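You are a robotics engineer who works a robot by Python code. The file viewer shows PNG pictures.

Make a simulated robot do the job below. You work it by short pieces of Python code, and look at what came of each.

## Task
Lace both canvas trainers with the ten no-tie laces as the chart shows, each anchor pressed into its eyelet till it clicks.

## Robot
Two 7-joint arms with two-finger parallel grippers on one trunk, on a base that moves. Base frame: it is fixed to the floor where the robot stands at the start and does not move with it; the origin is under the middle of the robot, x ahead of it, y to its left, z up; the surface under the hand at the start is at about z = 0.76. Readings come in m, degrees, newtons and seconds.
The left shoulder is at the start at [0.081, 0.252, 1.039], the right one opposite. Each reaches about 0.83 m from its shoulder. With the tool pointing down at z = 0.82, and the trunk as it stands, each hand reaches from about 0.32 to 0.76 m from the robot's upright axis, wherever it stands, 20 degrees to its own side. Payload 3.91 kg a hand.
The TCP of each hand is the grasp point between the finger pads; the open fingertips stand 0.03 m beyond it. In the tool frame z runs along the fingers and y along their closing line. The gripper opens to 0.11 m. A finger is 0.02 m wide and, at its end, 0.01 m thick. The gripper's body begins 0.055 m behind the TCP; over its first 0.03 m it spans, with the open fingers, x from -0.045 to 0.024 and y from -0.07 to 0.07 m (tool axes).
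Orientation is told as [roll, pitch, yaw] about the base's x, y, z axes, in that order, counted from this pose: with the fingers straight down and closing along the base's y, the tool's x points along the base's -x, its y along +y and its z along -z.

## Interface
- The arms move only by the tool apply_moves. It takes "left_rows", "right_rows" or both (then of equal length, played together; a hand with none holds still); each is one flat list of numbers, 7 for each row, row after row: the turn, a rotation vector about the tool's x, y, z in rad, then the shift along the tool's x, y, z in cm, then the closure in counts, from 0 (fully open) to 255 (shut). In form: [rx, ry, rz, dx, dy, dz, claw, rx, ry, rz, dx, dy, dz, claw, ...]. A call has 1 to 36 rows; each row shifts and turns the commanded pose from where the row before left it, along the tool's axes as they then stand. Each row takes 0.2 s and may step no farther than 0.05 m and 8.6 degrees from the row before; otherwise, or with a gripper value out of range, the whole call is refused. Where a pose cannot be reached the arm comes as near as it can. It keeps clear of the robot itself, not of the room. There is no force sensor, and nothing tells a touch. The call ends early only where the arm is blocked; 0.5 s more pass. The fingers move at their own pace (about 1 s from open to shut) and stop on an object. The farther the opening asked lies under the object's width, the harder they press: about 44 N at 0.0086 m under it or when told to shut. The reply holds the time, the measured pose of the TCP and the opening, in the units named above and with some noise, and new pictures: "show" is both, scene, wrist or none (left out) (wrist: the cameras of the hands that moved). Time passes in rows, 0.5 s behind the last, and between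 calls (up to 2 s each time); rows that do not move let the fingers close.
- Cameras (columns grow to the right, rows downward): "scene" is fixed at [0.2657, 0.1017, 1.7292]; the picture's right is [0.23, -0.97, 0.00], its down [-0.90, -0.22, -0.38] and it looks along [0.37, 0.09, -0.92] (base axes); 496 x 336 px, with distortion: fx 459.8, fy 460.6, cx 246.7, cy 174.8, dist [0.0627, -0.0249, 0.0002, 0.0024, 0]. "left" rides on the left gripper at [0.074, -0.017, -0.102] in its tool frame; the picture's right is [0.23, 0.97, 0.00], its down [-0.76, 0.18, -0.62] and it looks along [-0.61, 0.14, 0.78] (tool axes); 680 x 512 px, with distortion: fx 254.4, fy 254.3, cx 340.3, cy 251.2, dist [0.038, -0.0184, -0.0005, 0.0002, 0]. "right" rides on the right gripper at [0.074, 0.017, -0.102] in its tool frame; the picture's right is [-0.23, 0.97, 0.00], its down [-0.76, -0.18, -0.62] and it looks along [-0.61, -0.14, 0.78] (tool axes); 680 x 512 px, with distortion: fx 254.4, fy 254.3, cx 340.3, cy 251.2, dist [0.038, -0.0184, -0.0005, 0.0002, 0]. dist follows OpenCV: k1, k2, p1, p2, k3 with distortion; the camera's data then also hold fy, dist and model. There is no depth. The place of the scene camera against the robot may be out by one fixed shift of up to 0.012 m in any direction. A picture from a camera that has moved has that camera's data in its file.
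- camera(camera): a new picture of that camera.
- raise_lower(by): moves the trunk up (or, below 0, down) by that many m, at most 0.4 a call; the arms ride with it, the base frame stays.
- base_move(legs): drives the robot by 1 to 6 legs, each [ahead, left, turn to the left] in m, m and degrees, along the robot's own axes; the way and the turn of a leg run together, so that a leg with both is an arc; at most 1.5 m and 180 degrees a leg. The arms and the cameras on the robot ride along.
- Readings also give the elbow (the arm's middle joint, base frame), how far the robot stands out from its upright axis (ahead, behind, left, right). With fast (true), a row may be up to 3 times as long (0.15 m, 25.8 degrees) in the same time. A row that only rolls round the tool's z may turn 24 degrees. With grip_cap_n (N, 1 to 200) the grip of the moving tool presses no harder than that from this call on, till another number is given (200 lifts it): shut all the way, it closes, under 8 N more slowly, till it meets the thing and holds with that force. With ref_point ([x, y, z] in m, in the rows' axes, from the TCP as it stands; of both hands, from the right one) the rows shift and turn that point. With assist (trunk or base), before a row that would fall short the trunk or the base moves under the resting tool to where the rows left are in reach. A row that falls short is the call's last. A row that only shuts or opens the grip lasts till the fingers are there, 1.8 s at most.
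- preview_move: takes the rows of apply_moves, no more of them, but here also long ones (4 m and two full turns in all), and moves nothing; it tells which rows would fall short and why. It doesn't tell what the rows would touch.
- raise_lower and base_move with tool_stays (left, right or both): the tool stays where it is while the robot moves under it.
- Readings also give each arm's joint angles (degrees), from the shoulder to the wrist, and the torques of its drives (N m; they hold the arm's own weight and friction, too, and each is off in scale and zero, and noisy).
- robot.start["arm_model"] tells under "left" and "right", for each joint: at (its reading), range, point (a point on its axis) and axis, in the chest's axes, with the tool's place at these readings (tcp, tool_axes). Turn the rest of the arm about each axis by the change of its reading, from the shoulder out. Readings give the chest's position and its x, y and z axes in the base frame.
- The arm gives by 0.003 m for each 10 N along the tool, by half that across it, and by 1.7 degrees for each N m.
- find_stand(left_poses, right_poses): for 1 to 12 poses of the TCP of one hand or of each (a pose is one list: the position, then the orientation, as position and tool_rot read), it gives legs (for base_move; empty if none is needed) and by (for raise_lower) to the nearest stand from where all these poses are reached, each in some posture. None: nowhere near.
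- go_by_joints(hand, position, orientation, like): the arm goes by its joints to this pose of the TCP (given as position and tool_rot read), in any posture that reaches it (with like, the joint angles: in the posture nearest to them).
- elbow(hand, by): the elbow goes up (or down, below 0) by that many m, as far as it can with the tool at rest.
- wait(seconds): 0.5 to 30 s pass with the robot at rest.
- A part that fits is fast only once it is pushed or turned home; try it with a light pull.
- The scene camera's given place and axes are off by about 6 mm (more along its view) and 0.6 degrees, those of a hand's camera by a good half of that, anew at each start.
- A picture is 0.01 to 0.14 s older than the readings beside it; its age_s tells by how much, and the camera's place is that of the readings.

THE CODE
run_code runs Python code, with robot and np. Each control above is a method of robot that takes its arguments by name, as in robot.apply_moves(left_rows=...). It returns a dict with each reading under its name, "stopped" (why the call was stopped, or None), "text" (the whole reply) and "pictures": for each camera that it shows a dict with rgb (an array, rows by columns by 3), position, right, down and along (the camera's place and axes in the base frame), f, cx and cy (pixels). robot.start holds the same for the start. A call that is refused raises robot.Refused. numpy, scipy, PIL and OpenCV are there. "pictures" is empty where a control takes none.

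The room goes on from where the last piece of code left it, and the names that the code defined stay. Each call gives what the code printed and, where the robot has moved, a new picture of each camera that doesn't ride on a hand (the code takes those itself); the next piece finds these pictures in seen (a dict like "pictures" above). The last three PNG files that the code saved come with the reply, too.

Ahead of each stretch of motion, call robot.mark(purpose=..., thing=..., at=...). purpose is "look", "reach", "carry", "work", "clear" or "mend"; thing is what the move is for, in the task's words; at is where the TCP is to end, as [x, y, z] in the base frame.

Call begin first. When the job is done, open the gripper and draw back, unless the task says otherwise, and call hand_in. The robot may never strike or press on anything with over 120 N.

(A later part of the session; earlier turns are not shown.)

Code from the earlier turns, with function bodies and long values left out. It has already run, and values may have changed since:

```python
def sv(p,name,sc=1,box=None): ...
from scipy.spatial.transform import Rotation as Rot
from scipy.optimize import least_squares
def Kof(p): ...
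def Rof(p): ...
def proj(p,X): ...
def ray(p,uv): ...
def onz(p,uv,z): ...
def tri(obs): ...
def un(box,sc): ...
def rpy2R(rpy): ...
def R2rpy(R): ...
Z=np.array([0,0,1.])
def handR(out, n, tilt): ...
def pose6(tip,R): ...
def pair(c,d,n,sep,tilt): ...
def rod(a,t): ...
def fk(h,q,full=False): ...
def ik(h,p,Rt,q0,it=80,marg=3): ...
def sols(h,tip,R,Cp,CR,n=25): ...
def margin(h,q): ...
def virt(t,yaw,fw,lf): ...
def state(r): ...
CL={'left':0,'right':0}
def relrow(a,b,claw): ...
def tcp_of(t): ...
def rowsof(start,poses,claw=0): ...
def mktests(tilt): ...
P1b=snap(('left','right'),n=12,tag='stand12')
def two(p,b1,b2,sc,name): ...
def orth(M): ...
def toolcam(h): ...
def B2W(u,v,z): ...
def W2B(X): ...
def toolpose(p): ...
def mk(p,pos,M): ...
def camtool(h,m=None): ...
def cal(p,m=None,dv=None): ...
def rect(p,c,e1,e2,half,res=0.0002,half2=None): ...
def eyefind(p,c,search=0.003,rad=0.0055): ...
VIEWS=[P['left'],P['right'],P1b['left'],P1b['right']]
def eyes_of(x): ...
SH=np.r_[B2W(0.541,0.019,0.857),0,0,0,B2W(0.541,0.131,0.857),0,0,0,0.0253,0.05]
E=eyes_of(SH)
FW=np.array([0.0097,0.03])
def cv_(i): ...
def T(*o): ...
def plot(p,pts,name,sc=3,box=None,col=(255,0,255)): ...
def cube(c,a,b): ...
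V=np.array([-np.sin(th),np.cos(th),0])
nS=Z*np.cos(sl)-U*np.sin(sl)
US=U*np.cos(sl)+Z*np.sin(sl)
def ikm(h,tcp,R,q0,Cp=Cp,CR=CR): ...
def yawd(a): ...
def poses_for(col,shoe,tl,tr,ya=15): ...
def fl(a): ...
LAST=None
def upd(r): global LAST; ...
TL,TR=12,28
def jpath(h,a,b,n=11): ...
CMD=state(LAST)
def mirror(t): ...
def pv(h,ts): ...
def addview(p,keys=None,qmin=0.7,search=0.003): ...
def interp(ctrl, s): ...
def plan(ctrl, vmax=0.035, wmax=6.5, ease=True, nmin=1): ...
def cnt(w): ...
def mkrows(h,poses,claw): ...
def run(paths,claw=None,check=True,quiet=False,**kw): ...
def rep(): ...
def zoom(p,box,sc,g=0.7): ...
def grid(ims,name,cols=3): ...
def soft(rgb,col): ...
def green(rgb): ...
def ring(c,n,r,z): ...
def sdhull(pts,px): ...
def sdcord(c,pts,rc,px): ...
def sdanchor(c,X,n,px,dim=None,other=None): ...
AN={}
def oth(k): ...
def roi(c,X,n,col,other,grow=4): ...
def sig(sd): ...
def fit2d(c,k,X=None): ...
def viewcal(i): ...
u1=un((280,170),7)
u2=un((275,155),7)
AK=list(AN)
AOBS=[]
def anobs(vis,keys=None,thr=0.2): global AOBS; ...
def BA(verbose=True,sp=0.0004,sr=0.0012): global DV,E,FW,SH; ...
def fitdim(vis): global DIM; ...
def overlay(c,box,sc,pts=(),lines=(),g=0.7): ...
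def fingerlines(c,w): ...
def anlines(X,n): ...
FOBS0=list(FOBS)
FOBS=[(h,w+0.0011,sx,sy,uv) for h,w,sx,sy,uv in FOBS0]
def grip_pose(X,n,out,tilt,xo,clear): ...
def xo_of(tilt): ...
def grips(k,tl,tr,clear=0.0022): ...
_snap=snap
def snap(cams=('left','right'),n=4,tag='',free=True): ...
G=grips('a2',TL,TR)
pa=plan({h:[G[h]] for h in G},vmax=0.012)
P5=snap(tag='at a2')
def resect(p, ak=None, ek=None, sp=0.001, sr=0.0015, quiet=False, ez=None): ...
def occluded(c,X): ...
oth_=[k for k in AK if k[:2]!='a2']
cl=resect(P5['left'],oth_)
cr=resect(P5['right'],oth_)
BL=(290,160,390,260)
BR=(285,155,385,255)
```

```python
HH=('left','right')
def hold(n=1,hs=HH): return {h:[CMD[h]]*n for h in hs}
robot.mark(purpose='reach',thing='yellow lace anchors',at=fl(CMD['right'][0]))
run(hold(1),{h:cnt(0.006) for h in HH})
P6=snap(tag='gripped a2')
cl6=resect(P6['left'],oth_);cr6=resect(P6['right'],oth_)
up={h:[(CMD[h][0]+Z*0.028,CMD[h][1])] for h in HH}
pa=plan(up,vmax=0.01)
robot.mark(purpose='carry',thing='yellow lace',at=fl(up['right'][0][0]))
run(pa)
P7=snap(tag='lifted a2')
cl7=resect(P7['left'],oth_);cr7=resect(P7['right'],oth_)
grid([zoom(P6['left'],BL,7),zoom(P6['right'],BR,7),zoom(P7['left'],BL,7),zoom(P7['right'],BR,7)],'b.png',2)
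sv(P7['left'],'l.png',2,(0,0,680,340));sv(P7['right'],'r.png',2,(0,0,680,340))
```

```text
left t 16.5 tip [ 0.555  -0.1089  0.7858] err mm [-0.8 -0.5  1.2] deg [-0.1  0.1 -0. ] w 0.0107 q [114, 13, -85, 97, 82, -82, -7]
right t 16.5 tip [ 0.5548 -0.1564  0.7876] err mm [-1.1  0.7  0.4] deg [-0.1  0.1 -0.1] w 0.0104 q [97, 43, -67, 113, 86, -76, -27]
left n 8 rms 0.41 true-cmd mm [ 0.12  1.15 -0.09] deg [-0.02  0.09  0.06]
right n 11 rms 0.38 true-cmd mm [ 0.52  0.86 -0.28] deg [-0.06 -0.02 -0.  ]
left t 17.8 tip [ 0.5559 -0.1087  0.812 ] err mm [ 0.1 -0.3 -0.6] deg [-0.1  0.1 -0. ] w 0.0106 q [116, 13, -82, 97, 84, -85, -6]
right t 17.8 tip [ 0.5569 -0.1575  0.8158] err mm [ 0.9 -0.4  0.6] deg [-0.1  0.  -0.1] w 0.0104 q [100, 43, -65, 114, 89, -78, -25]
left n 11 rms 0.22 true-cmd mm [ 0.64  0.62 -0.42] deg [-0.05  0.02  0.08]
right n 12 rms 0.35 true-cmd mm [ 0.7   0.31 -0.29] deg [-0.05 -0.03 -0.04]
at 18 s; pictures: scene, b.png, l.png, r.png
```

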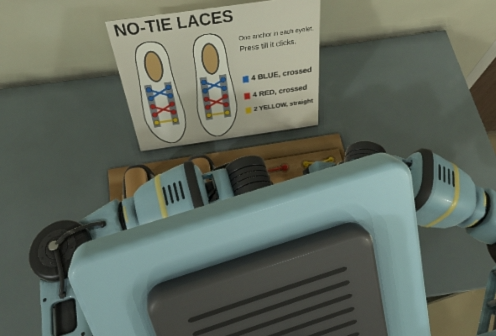

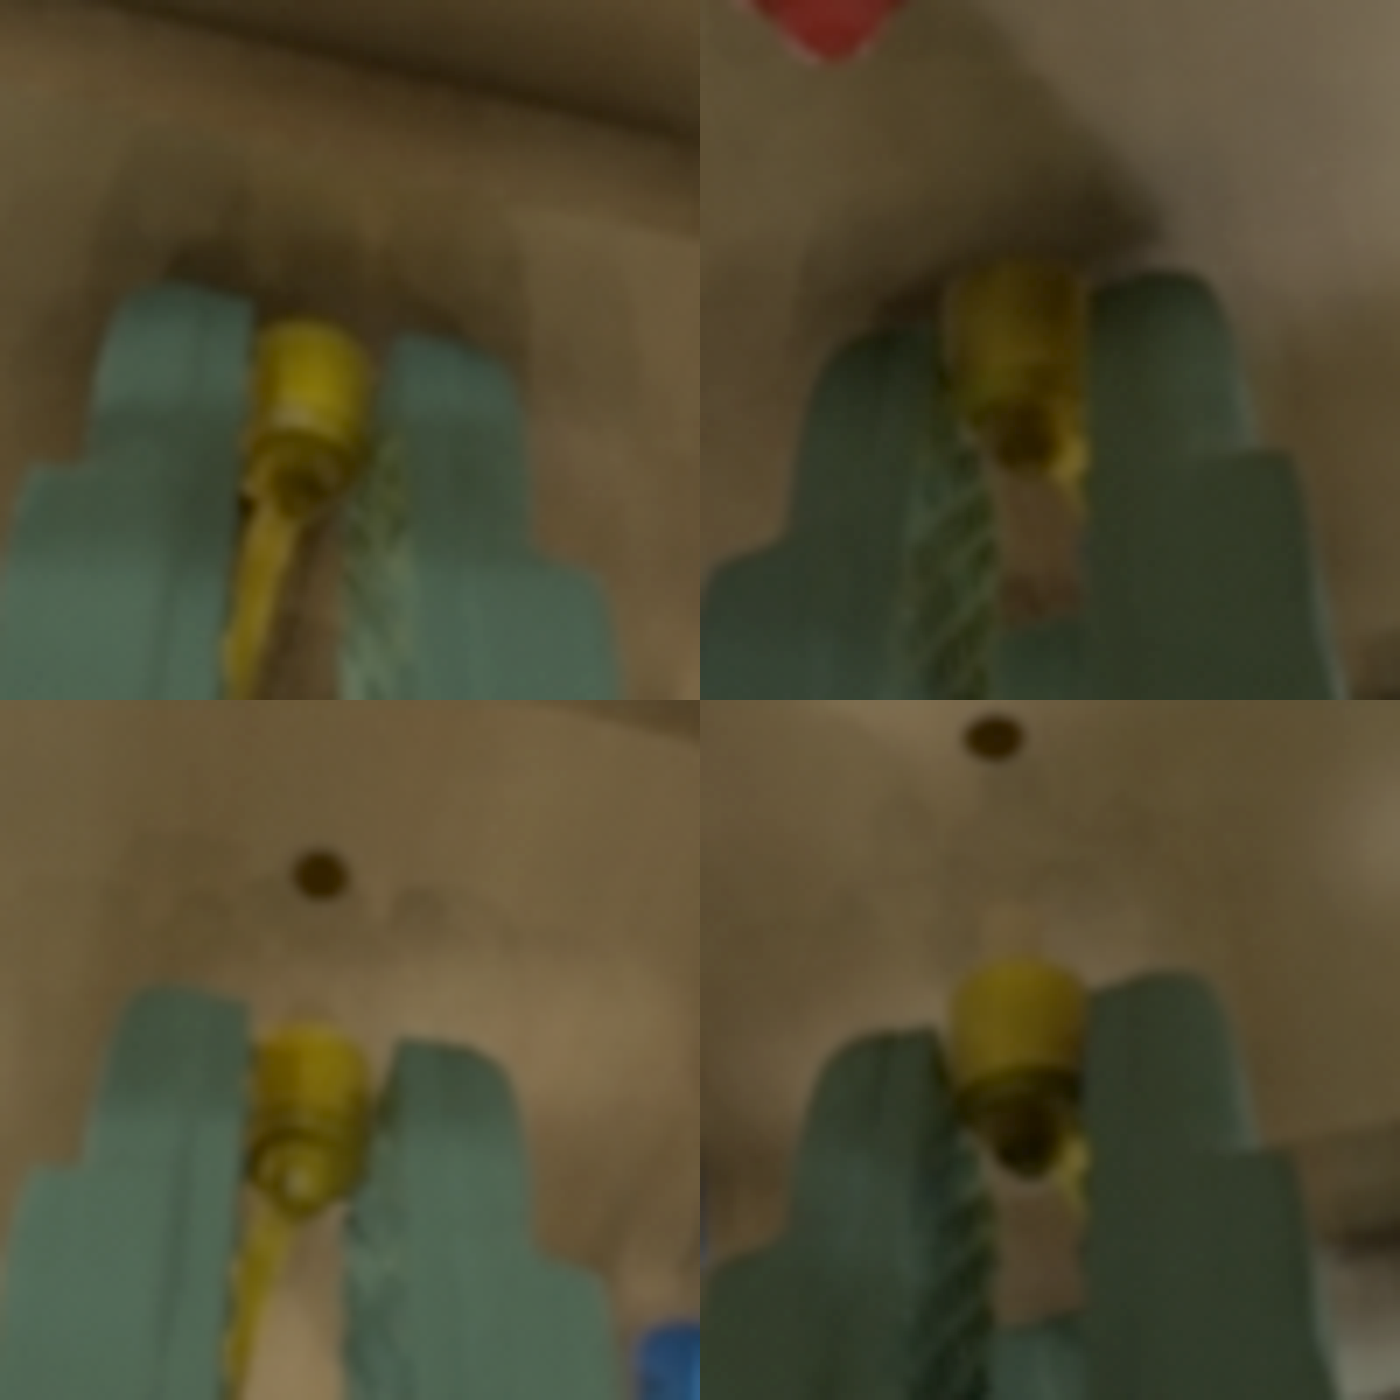

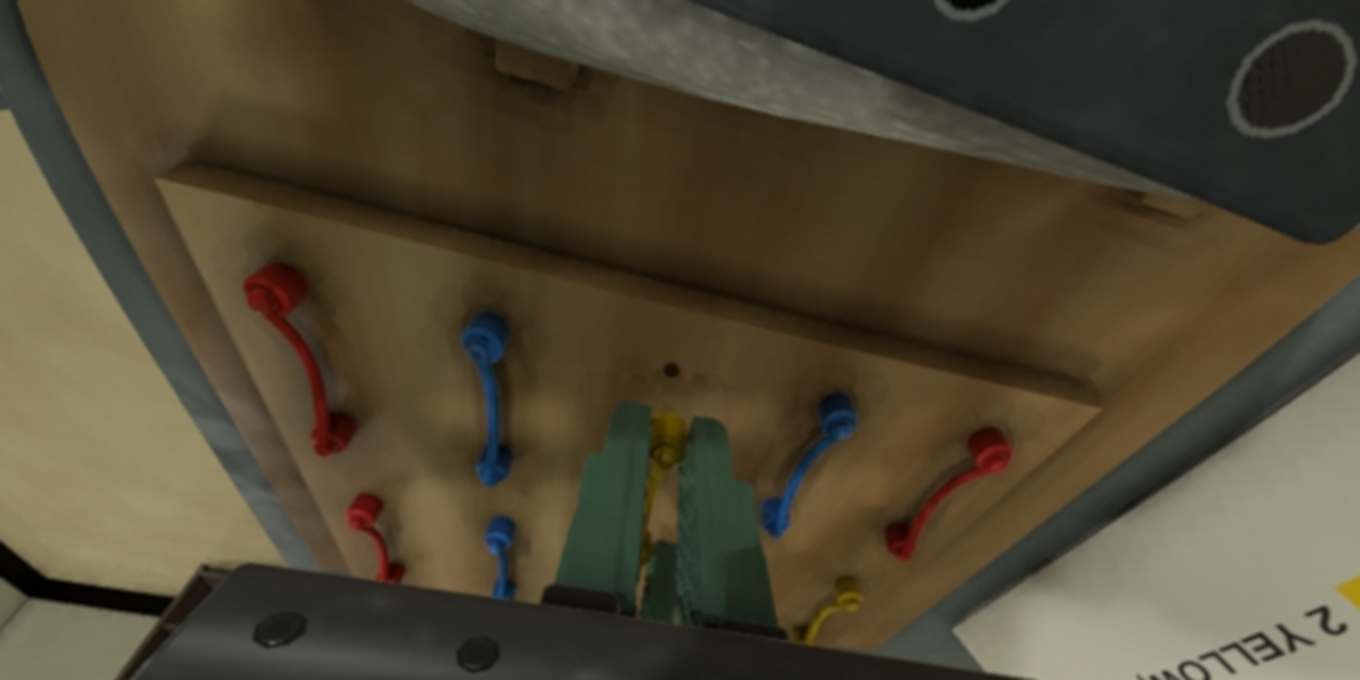

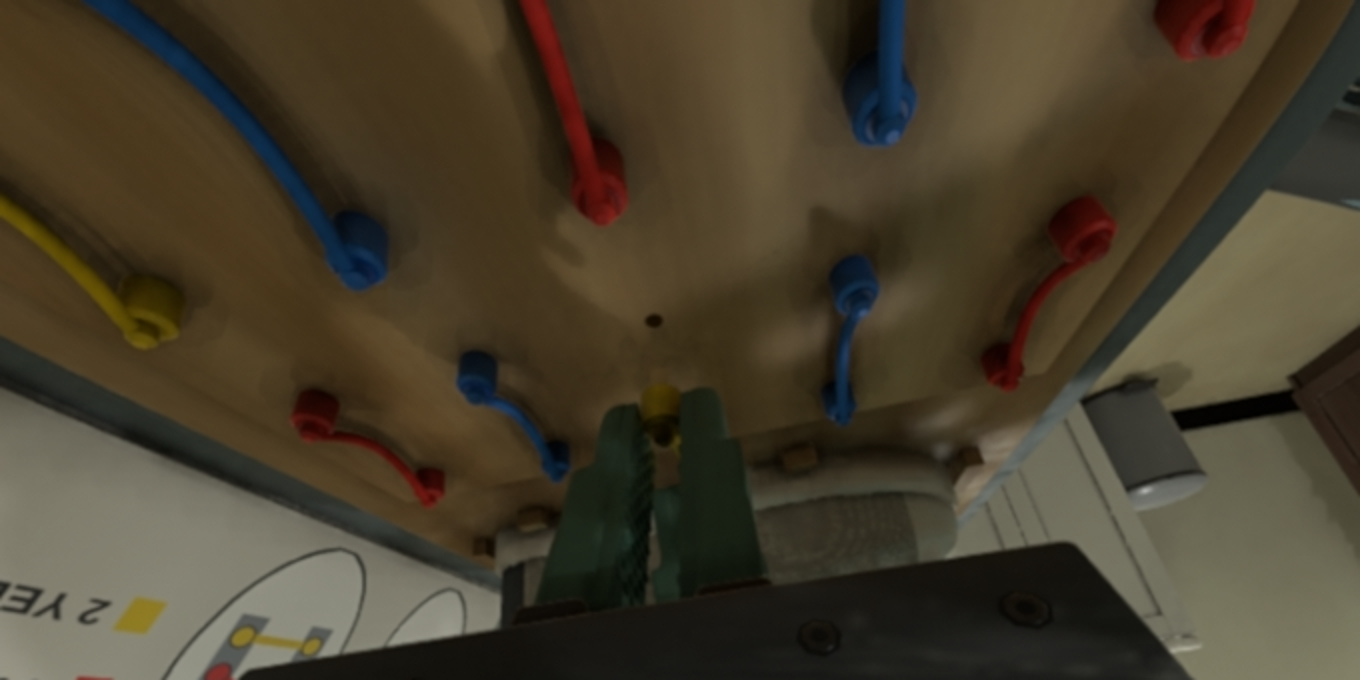

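```python
def inhand(c,X,n):
    t,R=c['true'];return R.T@(X-t),R.T@n
IH={'left':inhand(cl6,AN['a2L'],Z),'right':inhand(cr6,AN['a2R'],Z)};print(IH)
def held(c,h=None):
    h=h or c['cam'];t,R=c['true'];return t+R@IH[h][0],R@IH[h][1]
ims=[]
for c,box,k in ((cl7,(310,175,360,235),'a2L'),(cr7,(305,150,355,225),'a2R')):
    X,n=held(c);im=overlay(c,box,14,pts=[X-n*d for d in (0.006,0.008,0.01,0.012)]+[AN[k]],lines=anlines(X,n));ims.append(im)
    a=zoom(c,box,14).astype(float);a=(a-a.mean((0,1)))*4+128;ims.append(np.clip(a,0,255).astype(np.uint8))
grid([ims[0],ims[2]],'a.png',2);grid([ims[1],ims[3]],'b.png',2)
```

```text
{'left': (array([ 0.0015, -0.0001,  0.0323]), array([-0.2082, -0.0015, -0.9781])), 'right': (array([0.0078, 0.0005, 0.0315]), array([-0.4686, -0.0004, -0.8834]))}
at 18 s; pictures: a.png, b.png
```

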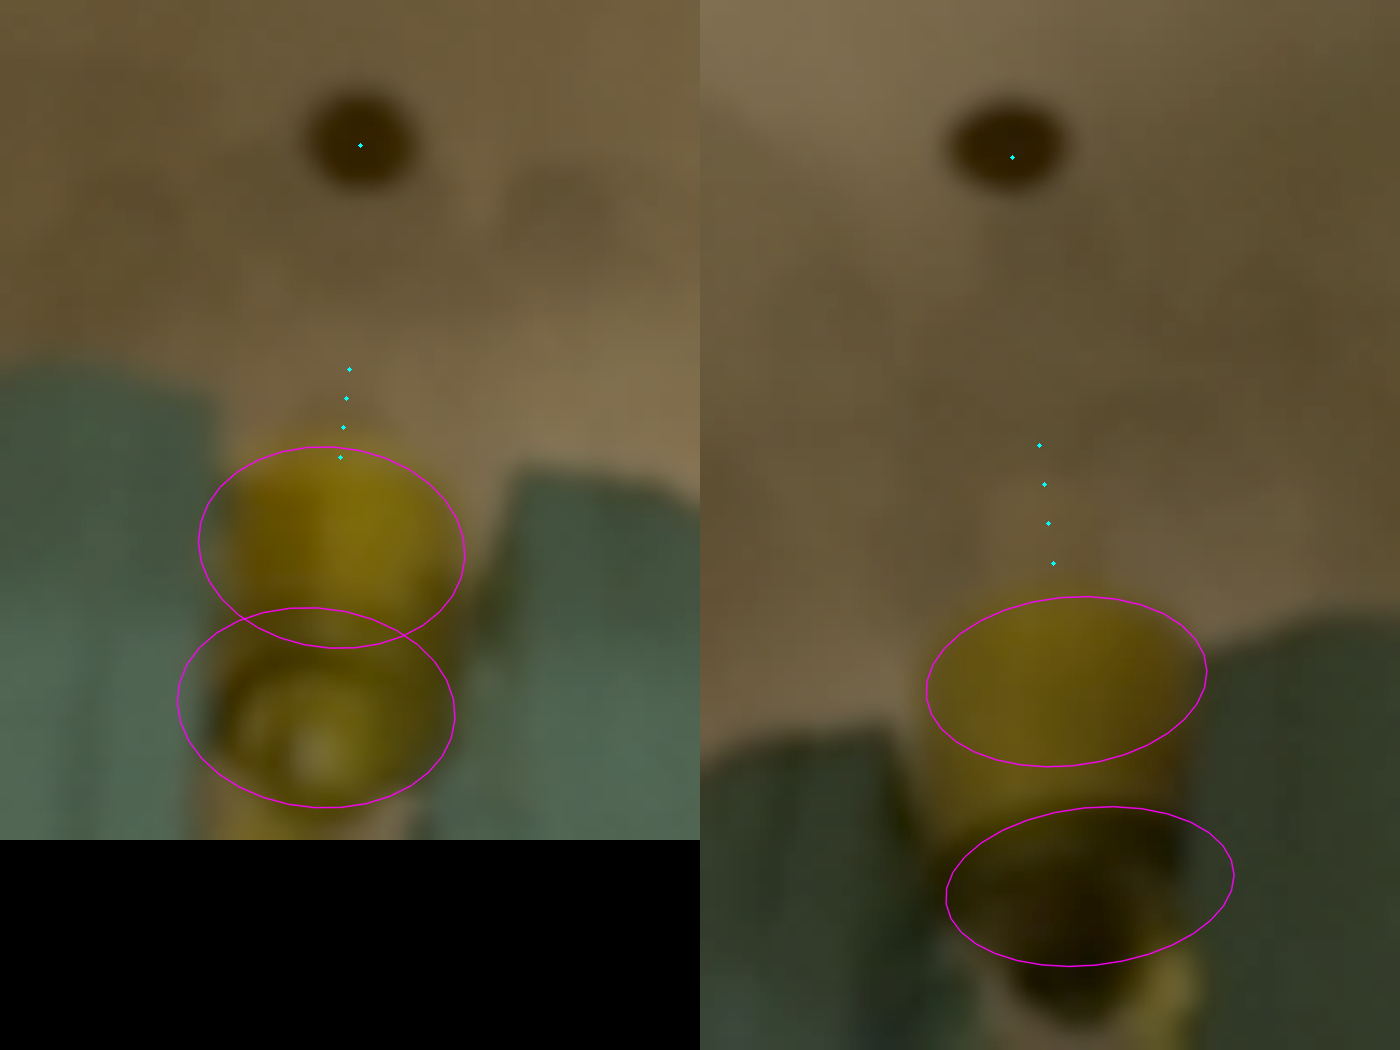

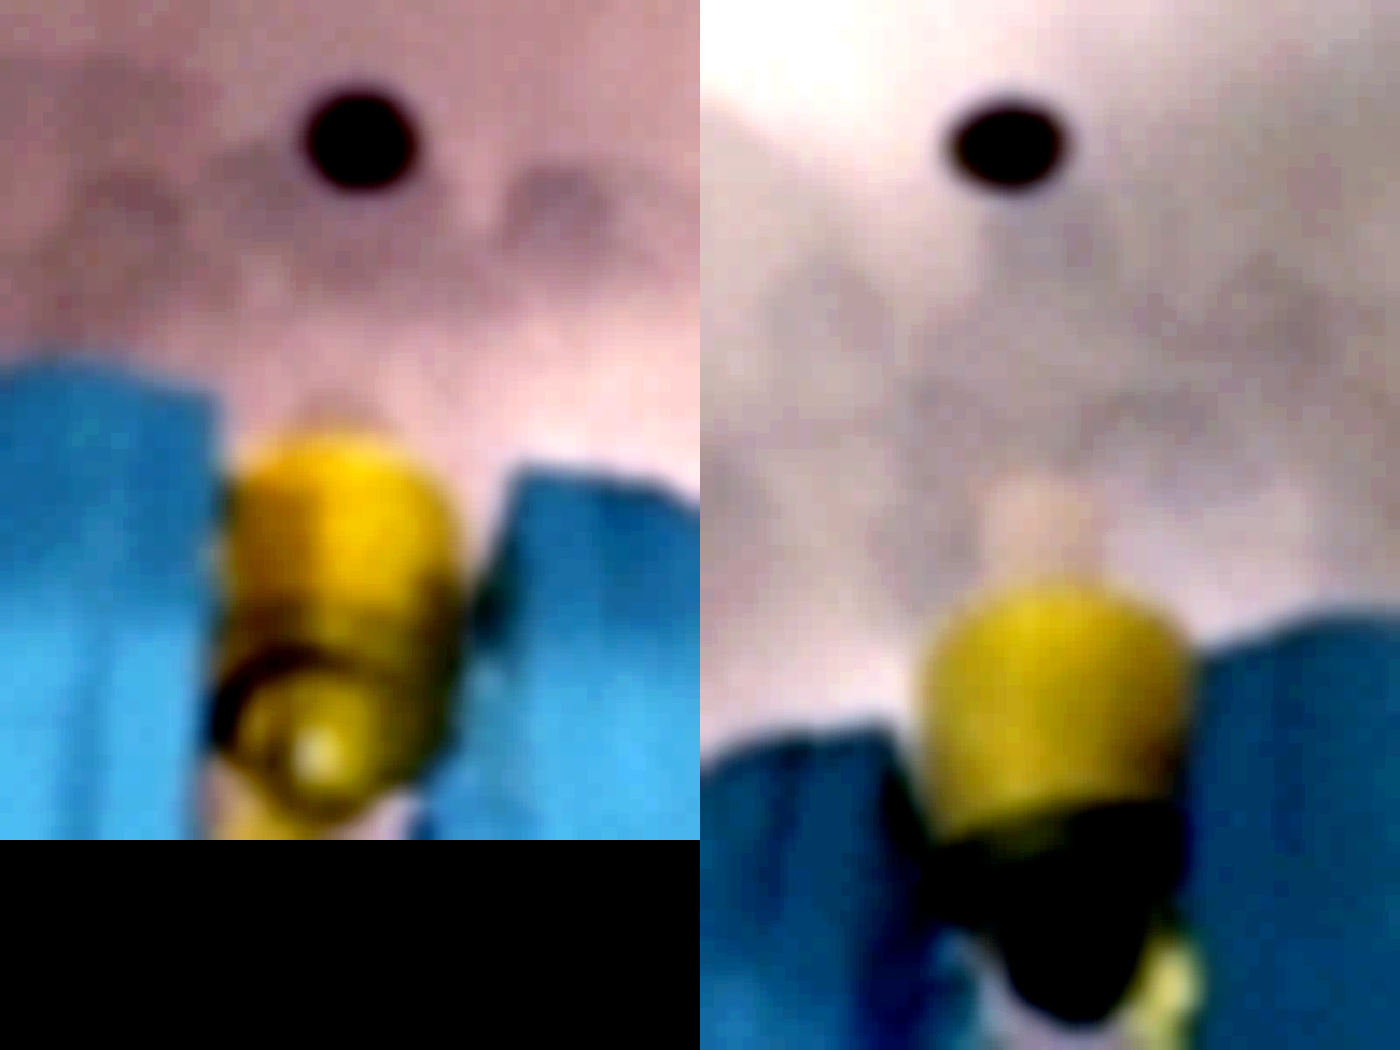

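```python
def plan(ctrl,vmax=0.035,wmax=6.5,ease=True,nmin=1,ref=None):
    # ctrl: {hand:[poses]} of the TCP, or of the tool point ref[hand]
    ref=ref or {h:np.zeros(3) for h in ctrl}
    full={h:[(CMD[h][0]+CMD[h][1]@ref[h],CMD[h][1])]+list(c) for h,c in ctrl.items()}
    def at(s): return {h:[(p-R@ref[h],R) for p,R in interp(c,s)] for h,c in full.items()}
    s=np.linspace(0,1,301);cost=np.zeros(300)
    for h,d in at(s).items():
        p=np.array([a[0] for a in d]);Rr=Rot.from_matrix([a[1] for a in d])
        cost=np.maximum(cost,np.maximum(np.linalg.norm(np.diff(p,axis=0),axis=1)/vmax,np.degrees((Rr[1:]*Rr[:-1].inv()).magnitude())/wmax))
    cum=np.r_[0,np.cumsum(cost+1e-9)];tot=cum[-1];n=max(1,nmin)
    while True:
        w=np.minimum(1,np.minimum((np.arange(n)+1)/2.0,(n-np.arange(n))/3.0)) if ease else np.ones(n)
        if tot/w.sum()<=1.0: break
        n+=1
    ss=np.interp(np.cumsum(w)/w.sum()*tot,cum,s);ss[-1]=1
    return at(ss)
def shoeframe(s):
    k='rl'.index(s);R=Rot.from_rotvec(SH[6*k+3:6*k+6]).as_matrix();return R@US,R@V,R@nS
def placeR(s,i,j,tl,tr,ya=15):
    us,v,n=shoeframe(s);a=np.radians(ya*(i-j));d=v*np.cos(a)+us*np.sin(a)
    return {'left':handR(d,n,tl),'right':handR(-d,n,tr)},n
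def slerpR(a,b,t): return Rot.from_rotvec(t*Rot.from_matrix(b@a.T).as_rotvec()).as_matrix()@a
def carry_ctrl(s,i,j,tl,tr,hover=0.014,ya=15,zc=0.905):
    Rp,n=placeR(s,i,j,tl,tr,ya);ref={h:IH[h][0] for h in HH}
    A0={h:CMD[h][0]+CMD[h][1]@ref[h] for h in HH};A1={'left':E[s+'L%d'%i],'right':E[s+'R%d'%j]}
    m0=(A0['left']+A0['right'])/2;m1=(A1['left']+A1['right'])/2;d0=A0['left']-m0;d1=A1['left']-m1
    b0=W2B(m0);b1=W2B(m1);zt=max(zc,b1[2]+0.045)
    vs=min(-0.085,b0[1]+0.06)
    mids=[(B2W(b0[0]*0.85+b1[0]*0.15,vs,zt+0.008),0.3),(m1+n*(zt-b1[2]+0.008)/n[2],0.9)]
    out={h:[] for h in HH}
    for m,t in mids:
        d=d0*(1-t)+d1*t;d*=min(np.linalg.norm(d),0.027)/np.linalg.norm(d)
        for h,sg in (('left',1),('right',-1)): out[h].append((m+sg*d,slerpR(CMD[h][1],Rp[h],t)))
    for h in HH: out[h].append((A1[h]+n*hover,Rp[h]))
    return out,ref
ctrl,ref=carry_ctrl('l',0,0,TL,TR,hover=0.016)
pa=plan(ctrl,ref=ref,vmax=0.03)
for a,b in zip(pa['left'],pa['right']):
    x=a[0]+a[1]@ref['left'];y=b[0]+b[1]@ref['right'];print(W2B(x),W2B(y),round(np.linalg.norm(x-y),4))
print(robot.preview_move(left_rows=mkrows('left',pa['left'],CL['left']),right_rows=mkrows('right',pa['right'],CL['right']))['text'])
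```

```text
[ 0.5543 -0.1007  0.8229] [ 0.554  -0.1563  0.8231] 0.0557
[ 0.5506 -0.0849  0.8471] [ 0.5504 -0.1401  0.8473] 0.0552
[ 0.5455 -0.0659  0.8683] [ 0.5453 -0.1205  0.8684] 0.0546
[ 0.5392 -0.0437  0.8857] [ 0.539  -0.0978  0.8858] 0.0541
[ 0.5317 -0.0191  0.8987] [ 0.5316 -0.0727  0.8988] 0.0536
[0.5234 0.0071 0.9072] [ 0.5233 -0.046   0.9073] 0.0531
[0.5145 0.0341 0.9118] [ 0.5144 -0.0185  0.9119] 0.0527
[0.5053 0.0614 0.913 ] [0.5053 0.0092 0.913 ] 0.0522
[0.4963 0.0888 0.9119] [0.4963 0.037  0.9119] 0.0518
[0.4882 0.1162 0.9082] [0.4883 0.0648 0.9082] 0.0514
[0.4818 0.143  0.9   ] [0.4819 0.0921 0.9   ] 0.0509
[0.4796 0.1658 0.8831] [0.4797 0.1154 0.883 ] 0.0504
[0.4827 0.1735 0.8657] [0.4828 0.1234 0.8657] 0.0501
[0.4855 0.1744 0.8564] [0.4856 0.1244 0.8563] 0.05
every row is in reach
at 18 s; pictures: scene
```

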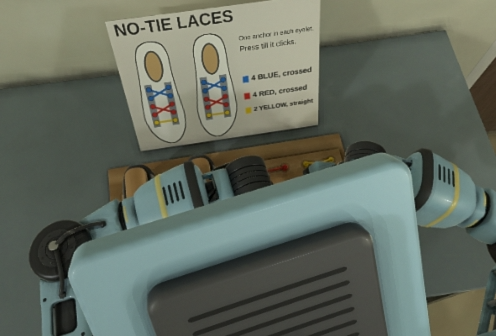

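```python
robot.mark(purpose='carry',thing='yellow lace to the left trainer',at=fl(pa['right'][-1][0]))
run(pa)
P8=snap(tag='hover l00')
EK=list(E)
cl8=resect(P8['left'],None,EK);cr8=resect(P8['right'],None,EK)
for c in (cl8,cr8): print([(o[0],np.round(proj(c,o[1])[0]-o[2],1).tolist()) for o in c['ob']])
def showheld(cs,ks,name,sc=9,hh=(0.008,)):
    ims=[]
    for c,k in zip(cs,ks):
        X,n=held(c);box=(295,165,375,245) if c['cam']=='left' else (290,155,370,235)
        a=ring(E[k],nS,0.0038,0)
        ims.append(overlay(c,box,sc,pts=[X-n*d for d in hh]+[E[k]],lines=anlines(X,n)[:1]+[np.r_[a,a[:1]]]))
        d=X-E[k];us,v,nn=shoeframe(k[0]);print(c['cam'],'base-eyelet mm (along,across,up)',np.round(np.array([d@us,d@v,d@nn])*1e3,2),'axis off',round(float(np.degrees(np.arccos(min(1,n@nn)))),2))
    grid(ims,name,2)
showheld((cl8,cr8),('lL0','lR0'),'b.png')
sv(P8['left'],'l.png',2,(0,0,680,340));sv(P8['right'],'r.png',2,(0,0,680,340))
```

```text
left t 21.1 tip [0.486  0.1726 0.8586] err mm [ 1.4 -0.9 -0.1] deg [ 0.3  0.5 -0.1] w 0.0106 q [114, 71, -74, 144, 80, -80, -19]
right t 21.1 tip [0.4843 0.1297 0.8617] err mm [-0.1 -0.9  0.4] deg [0.1 0.2 0.2] w 0.0104 q [114, -2, -82, 107, 60, -78, 13]
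left n 7 rms 0.07 true-cmd mm [ 0.4 -0.3 -0.4] deg [ 0.14  0.2  -0.06]
right n 9 rms 0.11 true-cmd mm [ 0.44 -0.36  0.25] deg [0.16 0.05 0.07]
[('lL0', [-0.0, -0.1]), ('lL1', [0.2, 0.0]), ('lL2', [-0.1, 0.0]), ('lL3', [-0.0, 0.0]), ('lR3', [-0.1, -0.0]), ('lL4', [0.1, 0.0]), ('lR4', [-0.1, 0.0])]
[('rL1', [-0.1, -0.0]), ('rL2', [0.1, -0.1]), ('rL3', [0.1, -0.1]), ('lR0', [-0.0, -0.1]), ('lR1', [0.0, 0.1]), ('lR2', [-0.1, 0.1]), ('lL3', [-0.3, -0.1]), ('lR3', [0.2, 0.1]), ('lR4', [0.1, 0.2])]
left base-eyelet mm (along,across,up) [ 0.24 -0.29 15.49] axis off 0.17
right base-eyelet mm (along,across,up) [ 0.49 -0.35 16.08] axis off 0.24
at 21 s; pictures: scene, b.png, l.png, r.png
```

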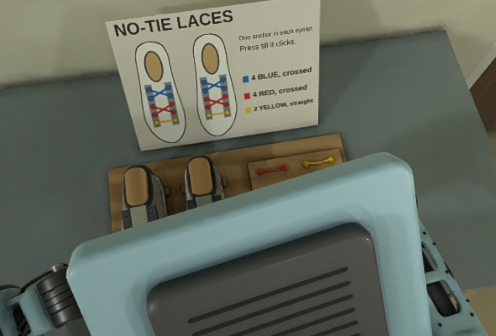

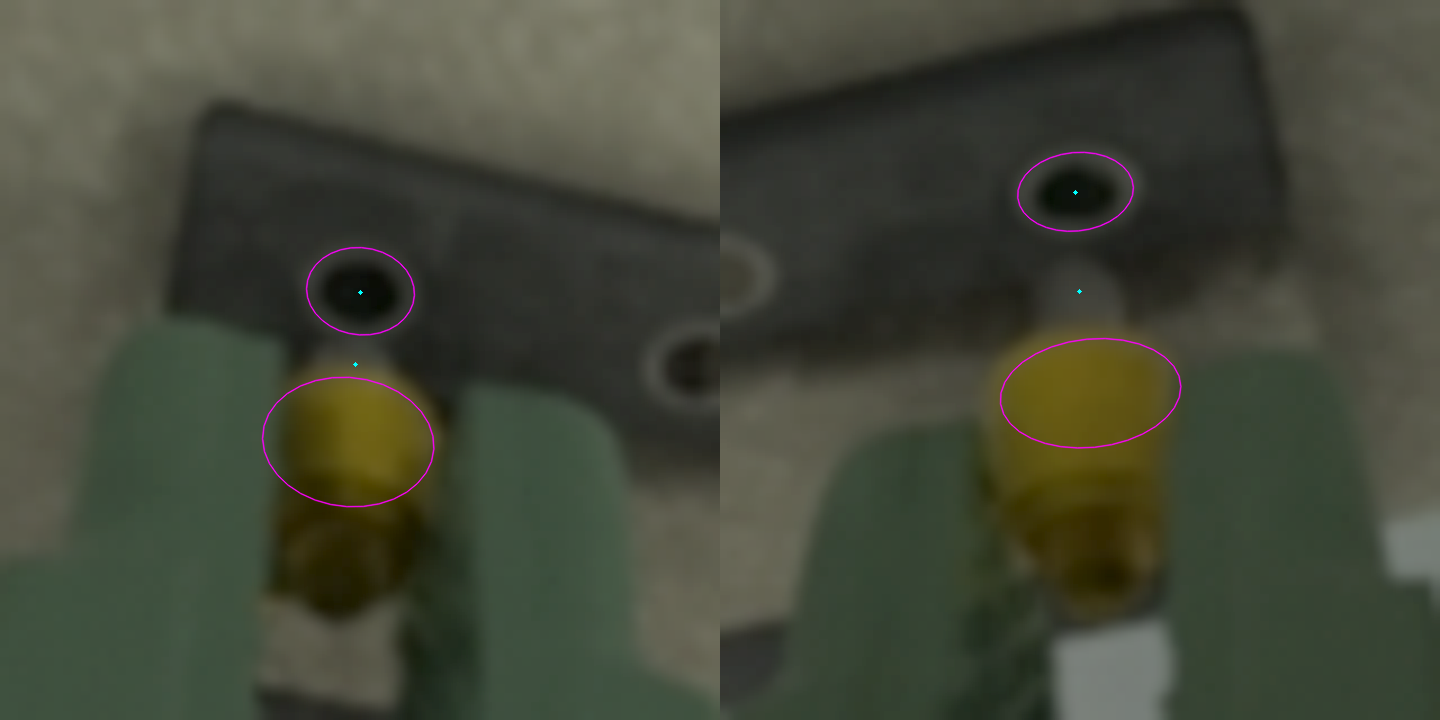

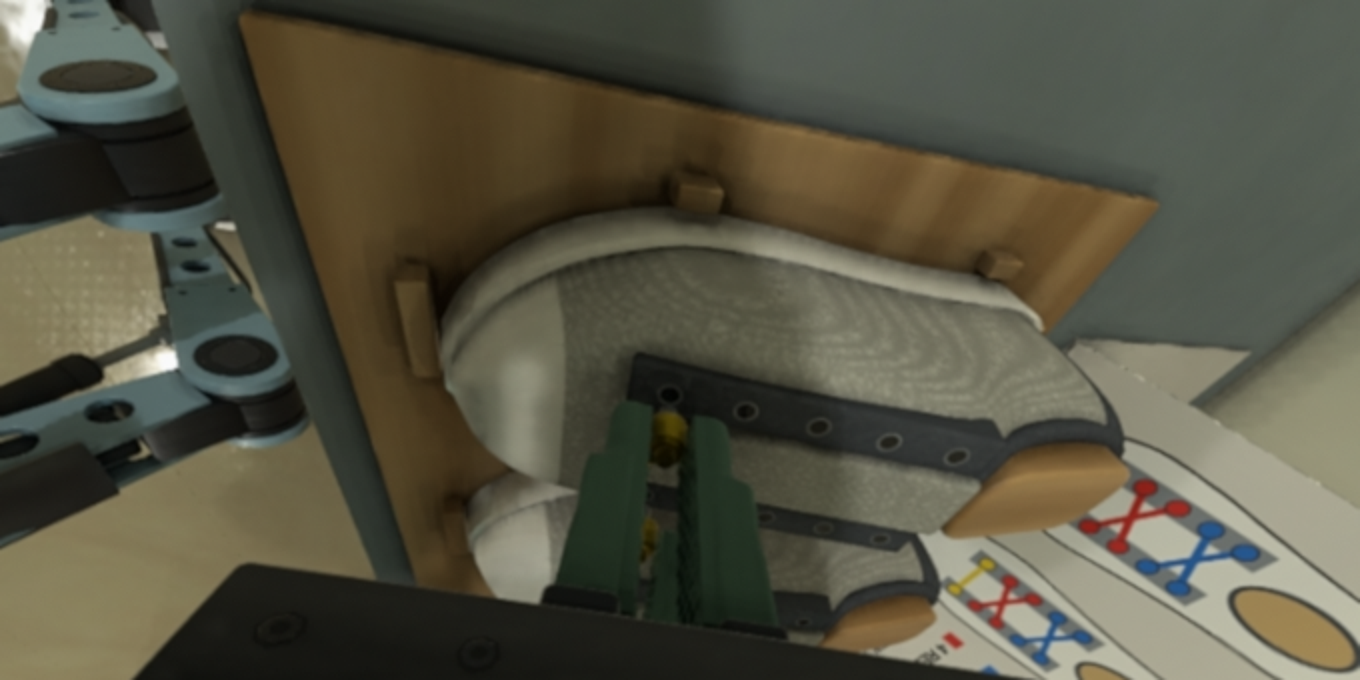

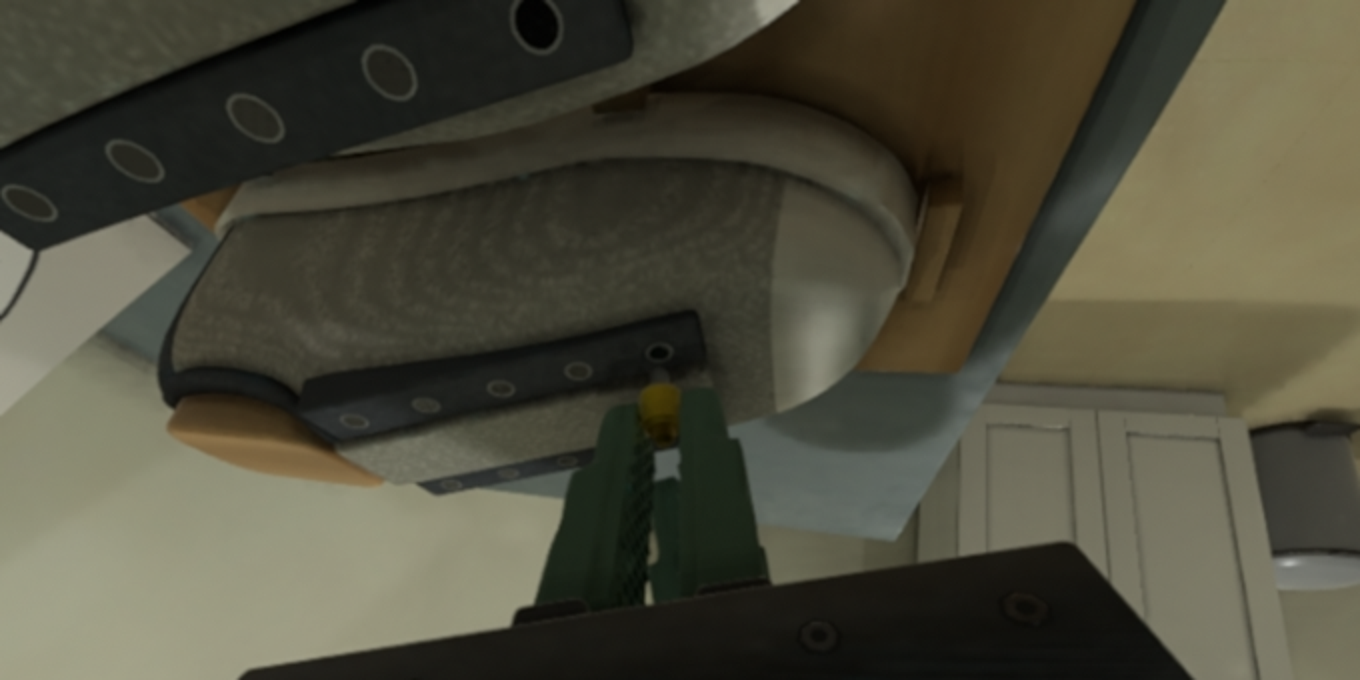

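```python
def target_from(cs,ks):
    # commanded TCP at which each anchor's base would lie on its eyelet
    out={}
    for c,k in zip(cs,ks):
        X,n=held(c);h=c['cam'];out[h]=(CMD[h][0]+E[k]-X,CMD[h][1])
    return out
KS=('lL0','lR0');TG=target_from((cl8,cr8),KS);nn=shoeframe('l')[2]
def at_h(hs): return {h:[(TG[h][0]+nn*d,TG[h][1]) for d in hs] for h in HH}
def force(h,r0,r1):
    Cp=np.array(r1['chest position']);CR=orth(np.array(r1['chest axes']).T)
    x,R,ps,ax=fk(h,r1[h+'_joint angles'],True);x=x+0.03*R[:,2]
    J=np.cross(ax,x-ps)@CR.T;dt=np.array(r1[h+'_joint torques'])-np.array(r0[h+'_joint torques']);w=1/np.array([.4,.4,.25,.25,.06,.06,.06])
    F=np.linalg.lstsq(J*w[:,None],dt*w,rcond=None)[0];return np.round(np.array([F@US,F@V,F@nS]),1)
def look(ks,name=None,tag='',ek=None):
    p=snap(tag=tag,free=False);ek=[k for k in EK if k not in USED and k not in ks] if ek is None else ek
    cs=[resect(p[h],None,ek) for h in HH]
    showheld(cs,ks,name or 'b.png');return cs
USED=set();Rfree=dict(LAST)
robot.mark(purpose='work',thing='press the yellow anchors into the toe eyelets',at=fl(TG['right'][0]))
run(at_h([0.012,0.008,0.005,0.003]))
print([force(h,Rfree,LAST) for h in HH])
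cs=look(KS,'a.png')
```

```text
left t 22.3 tip [0.4875 0.1733 0.8493] err mm [-1.1 -0.5  2.5] deg [ 0.2 -0.2 -0. ] w 0.0108 q [112, 71, -74, 143, 78, -79, -19]
right t 22.3 tip [0.4859 0.1297 0.8523] err mm [-2.1 -1.3  3.6] deg [0.2 0.2 0.3] w 0.0104 q [113, -2, -83, 107, 58, -77, 12]
[array([ 0.9, -2.2, -8.1]), array([ 1.1,  3.3, -7.1])]
left n 6 rms 0.08 true-cmd mm [-0.61 -0.01  2.14] deg [ 0.19 -0.29 -0.02]
right n 7 rms 0.1 true-cmd mm [-0.82 -0.3   3.03] deg [0.31 0.17 0.21]
left base-eyelet mm (along,across,up) [-0.12  0.3   5.74] axis off 0.42
right base-eyelet mm (along,across,up) [-0.33  0.09  6.02] axis off 0.46
at 22 s; pictures: scene, a.png
```

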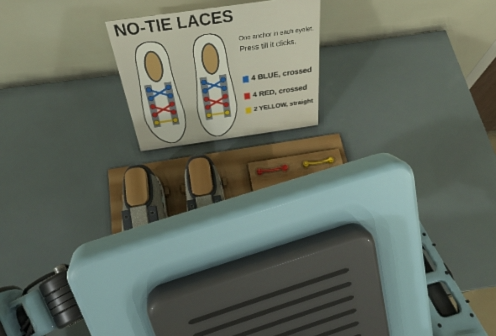

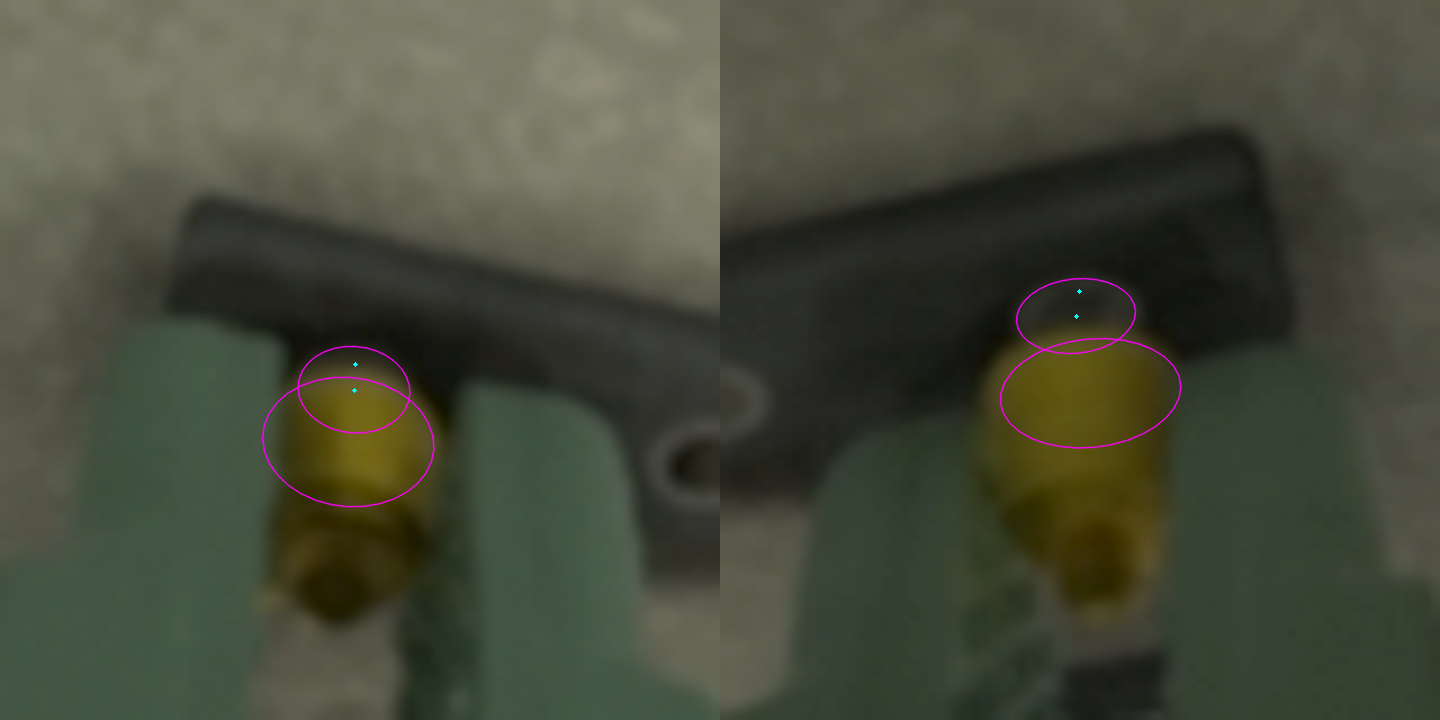

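```python
run(at_h([0.0015,0.0]))
print([force(h,Rfree,LAST) for h in HH])
cs=look(KS,'a.png')
```

```text
left t 23.1 tip [0.487  0.1735 0.8472] err mm [-2.5 -0.2  3.1] deg [ 0.1 -0.4 -0.1] w 0.0108 q [112, 71, -74, 143, 77, -78, -19]
right t 23.1 tip [0.4872 0.1308 0.8496] err mm [-1.7 -0.3  3.7] deg [0.4 0.1 0.2] w 0.0104 q [113, -2, -83, 107, 58, -77, 12]
[array([  0.2,  -1.2, -11.3]), array([  1.2,   5.1, -11. ])]
left n 6 rms 0.06 true-cmd mm [-0.98 -0.07  3.22] deg [ 0.05 -0.44 -0.07]
right n 8 rms 0.09 true-cmd mm [-1.37 -0.26  4.35] deg [0.39 0.09 0.24]
left base-eyelet mm (along,across,up) [-0.13  0.23  3.87] axis off 0.52
right base-eyelet mm (along,across,up) [-0.43  0.15  4.44] axis off 0.52
at 23 s; pictures: scene, a.png
```

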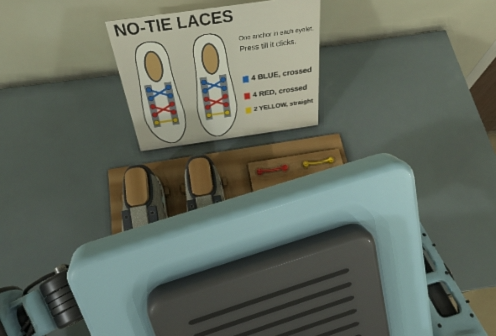

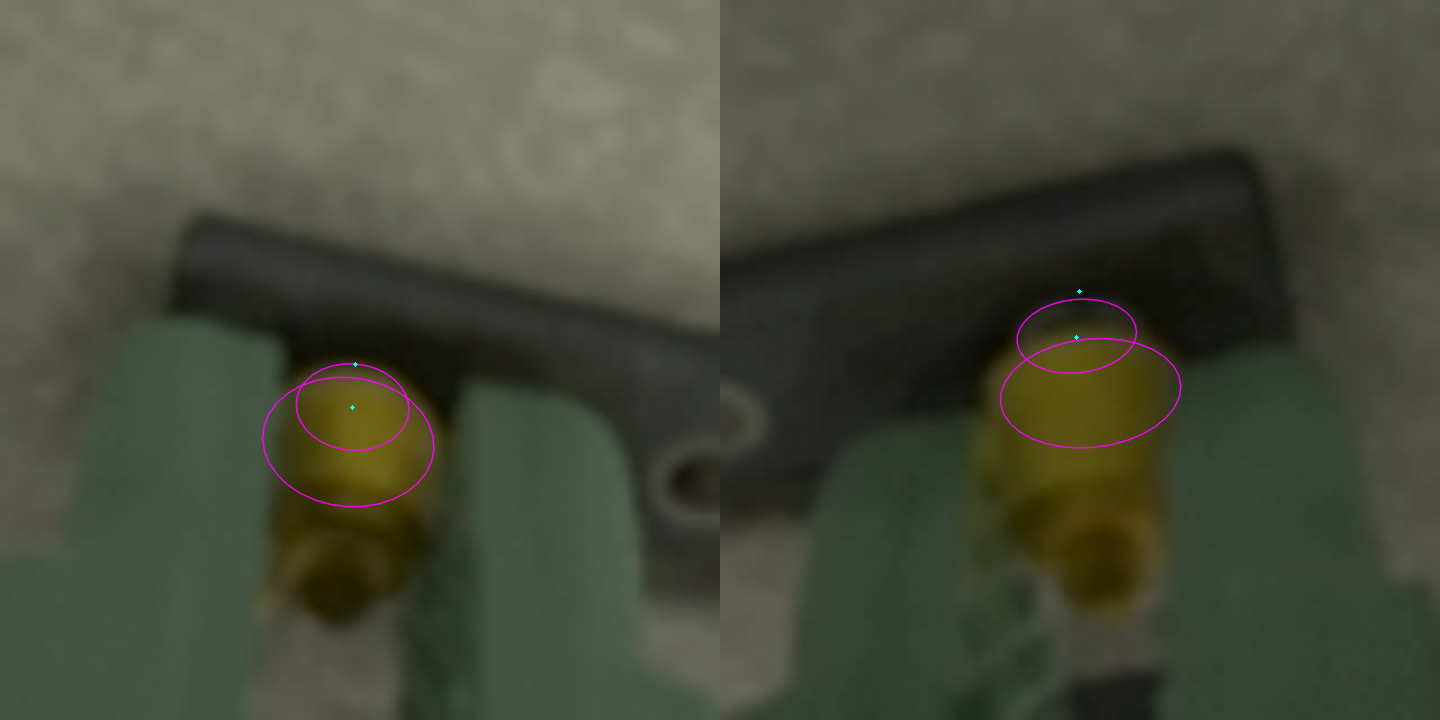

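```python
run(at_h([-0.0015,-0.003]))
print([force(h,Rfree,LAST) for h in HH])
cs=look(KS,'a.png')
```

```text
left t 23.7 tip [0.4898 0.1727 0.8444] err mm [-0.7 -0.9  3.1] deg [-0.1 -0.3 -0.1] w 0.0108 q [111, 71, -75, 143, 77, -78, -19]
right t 23.7 tip [0.4885 0.1315 0.8468] err mm [-1.4  0.3  3.8] deg [0.4 0.1 0.2] w 0.0104 q [113, -1, -83, 106, 58, -76, 12]
[array([  0.1,  -0.8, -10. ]), array([ 0.3,  3.7, -8.3])]
left n 6 rms 0.1 true-cmd mm [-0.81 -0.11  3.01] deg [-0.01 -0.3  -0.13]
right n 7 rms 0.12 true-cmd mm [-1.35 -0.31  4.02] deg [0.41 0.06 0.2 ]
left base-eyelet mm (along,across,up) [-0.04  0.18  0.62] axis off 0.39
right base-eyelet mm (along,across,up) [-0.52  0.1   1.11] axis off 0.52
at 24 s; pictures: scene, a.png
```

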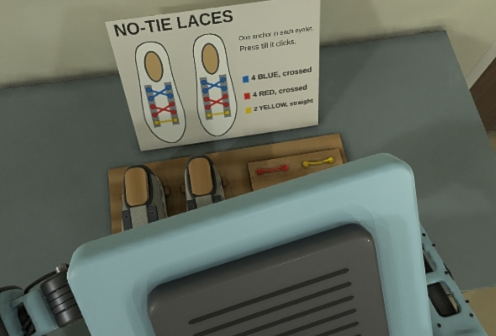

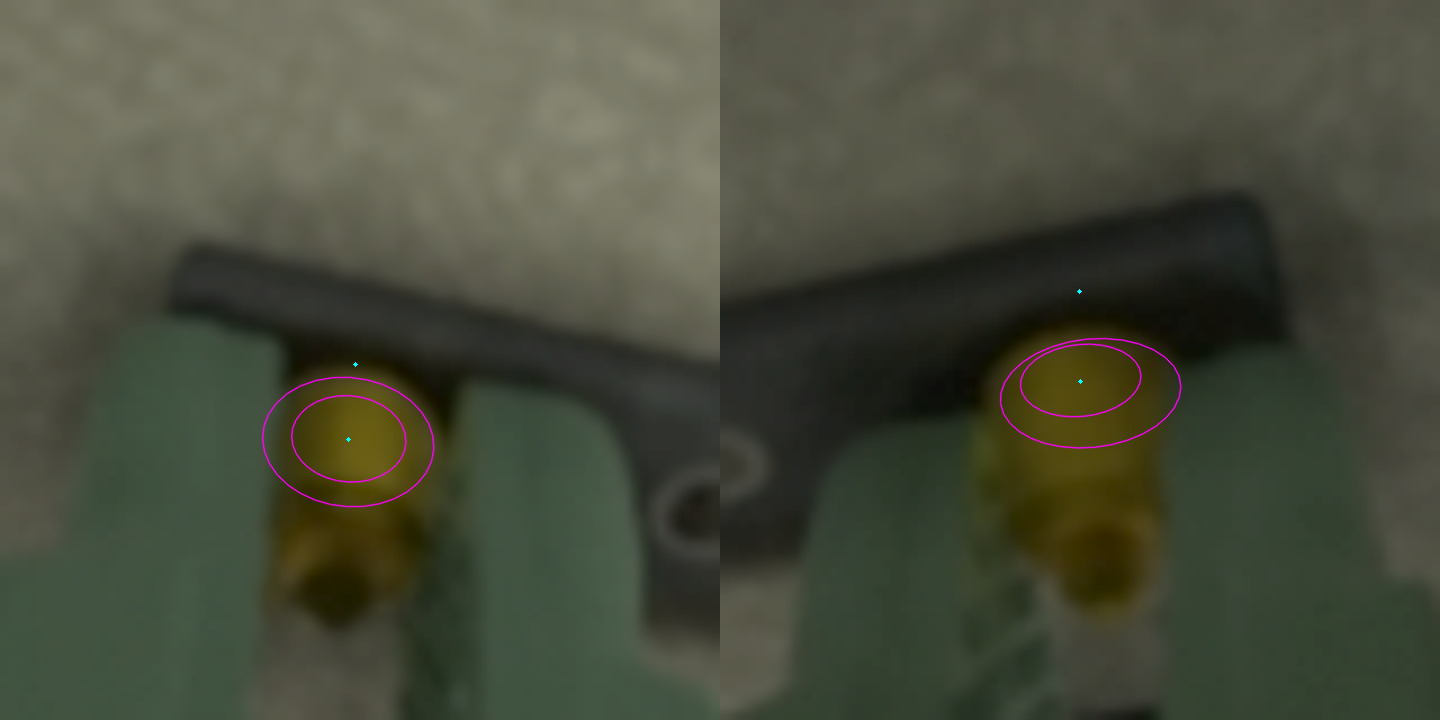

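```python
run(at_h([-0.0055]))
print([force(h,Rfree,LAST) for h in HH])
cs=look(KS,'a.png')
```

```text
left t 24.0 tip [0.4908 0.1732 0.843 ] err mm [-0.4 -0.4  4.1] deg [-0.1 -0.3 -0.1] w 0.0107 q [111, 71, -75, 143, 77, -78, -19]
right t 24.0 tip [0.4888 0.1315 0.8463] err mm [-2.   0.3  5.7] deg [0.4 0.  0.1] w 0.0104 q [113, -1, -83, 106, 58, -76, 12]
[array([  0.8,  -1.8, -13.2]), array([  0. ,   5.6, -12.6])]
left n 6 rms 0.07 true-cmd mm [-1.21 -0.18  4.58] deg [-0.02 -0.33 -0.16]
right n 8 rms 0.1 true-cmd mm [-1.98 -0.31  5.84] deg [0.44 0.01 0.23]
left base-eyelet mm (along,across,up) [ 0.07  0.12 -0.27] axis off 0.42
right base-eyelet mm (along,across,up) [-0.54  0.1   0.54] axis off 0.55
at 24 s; pictures: scene, a.png
```

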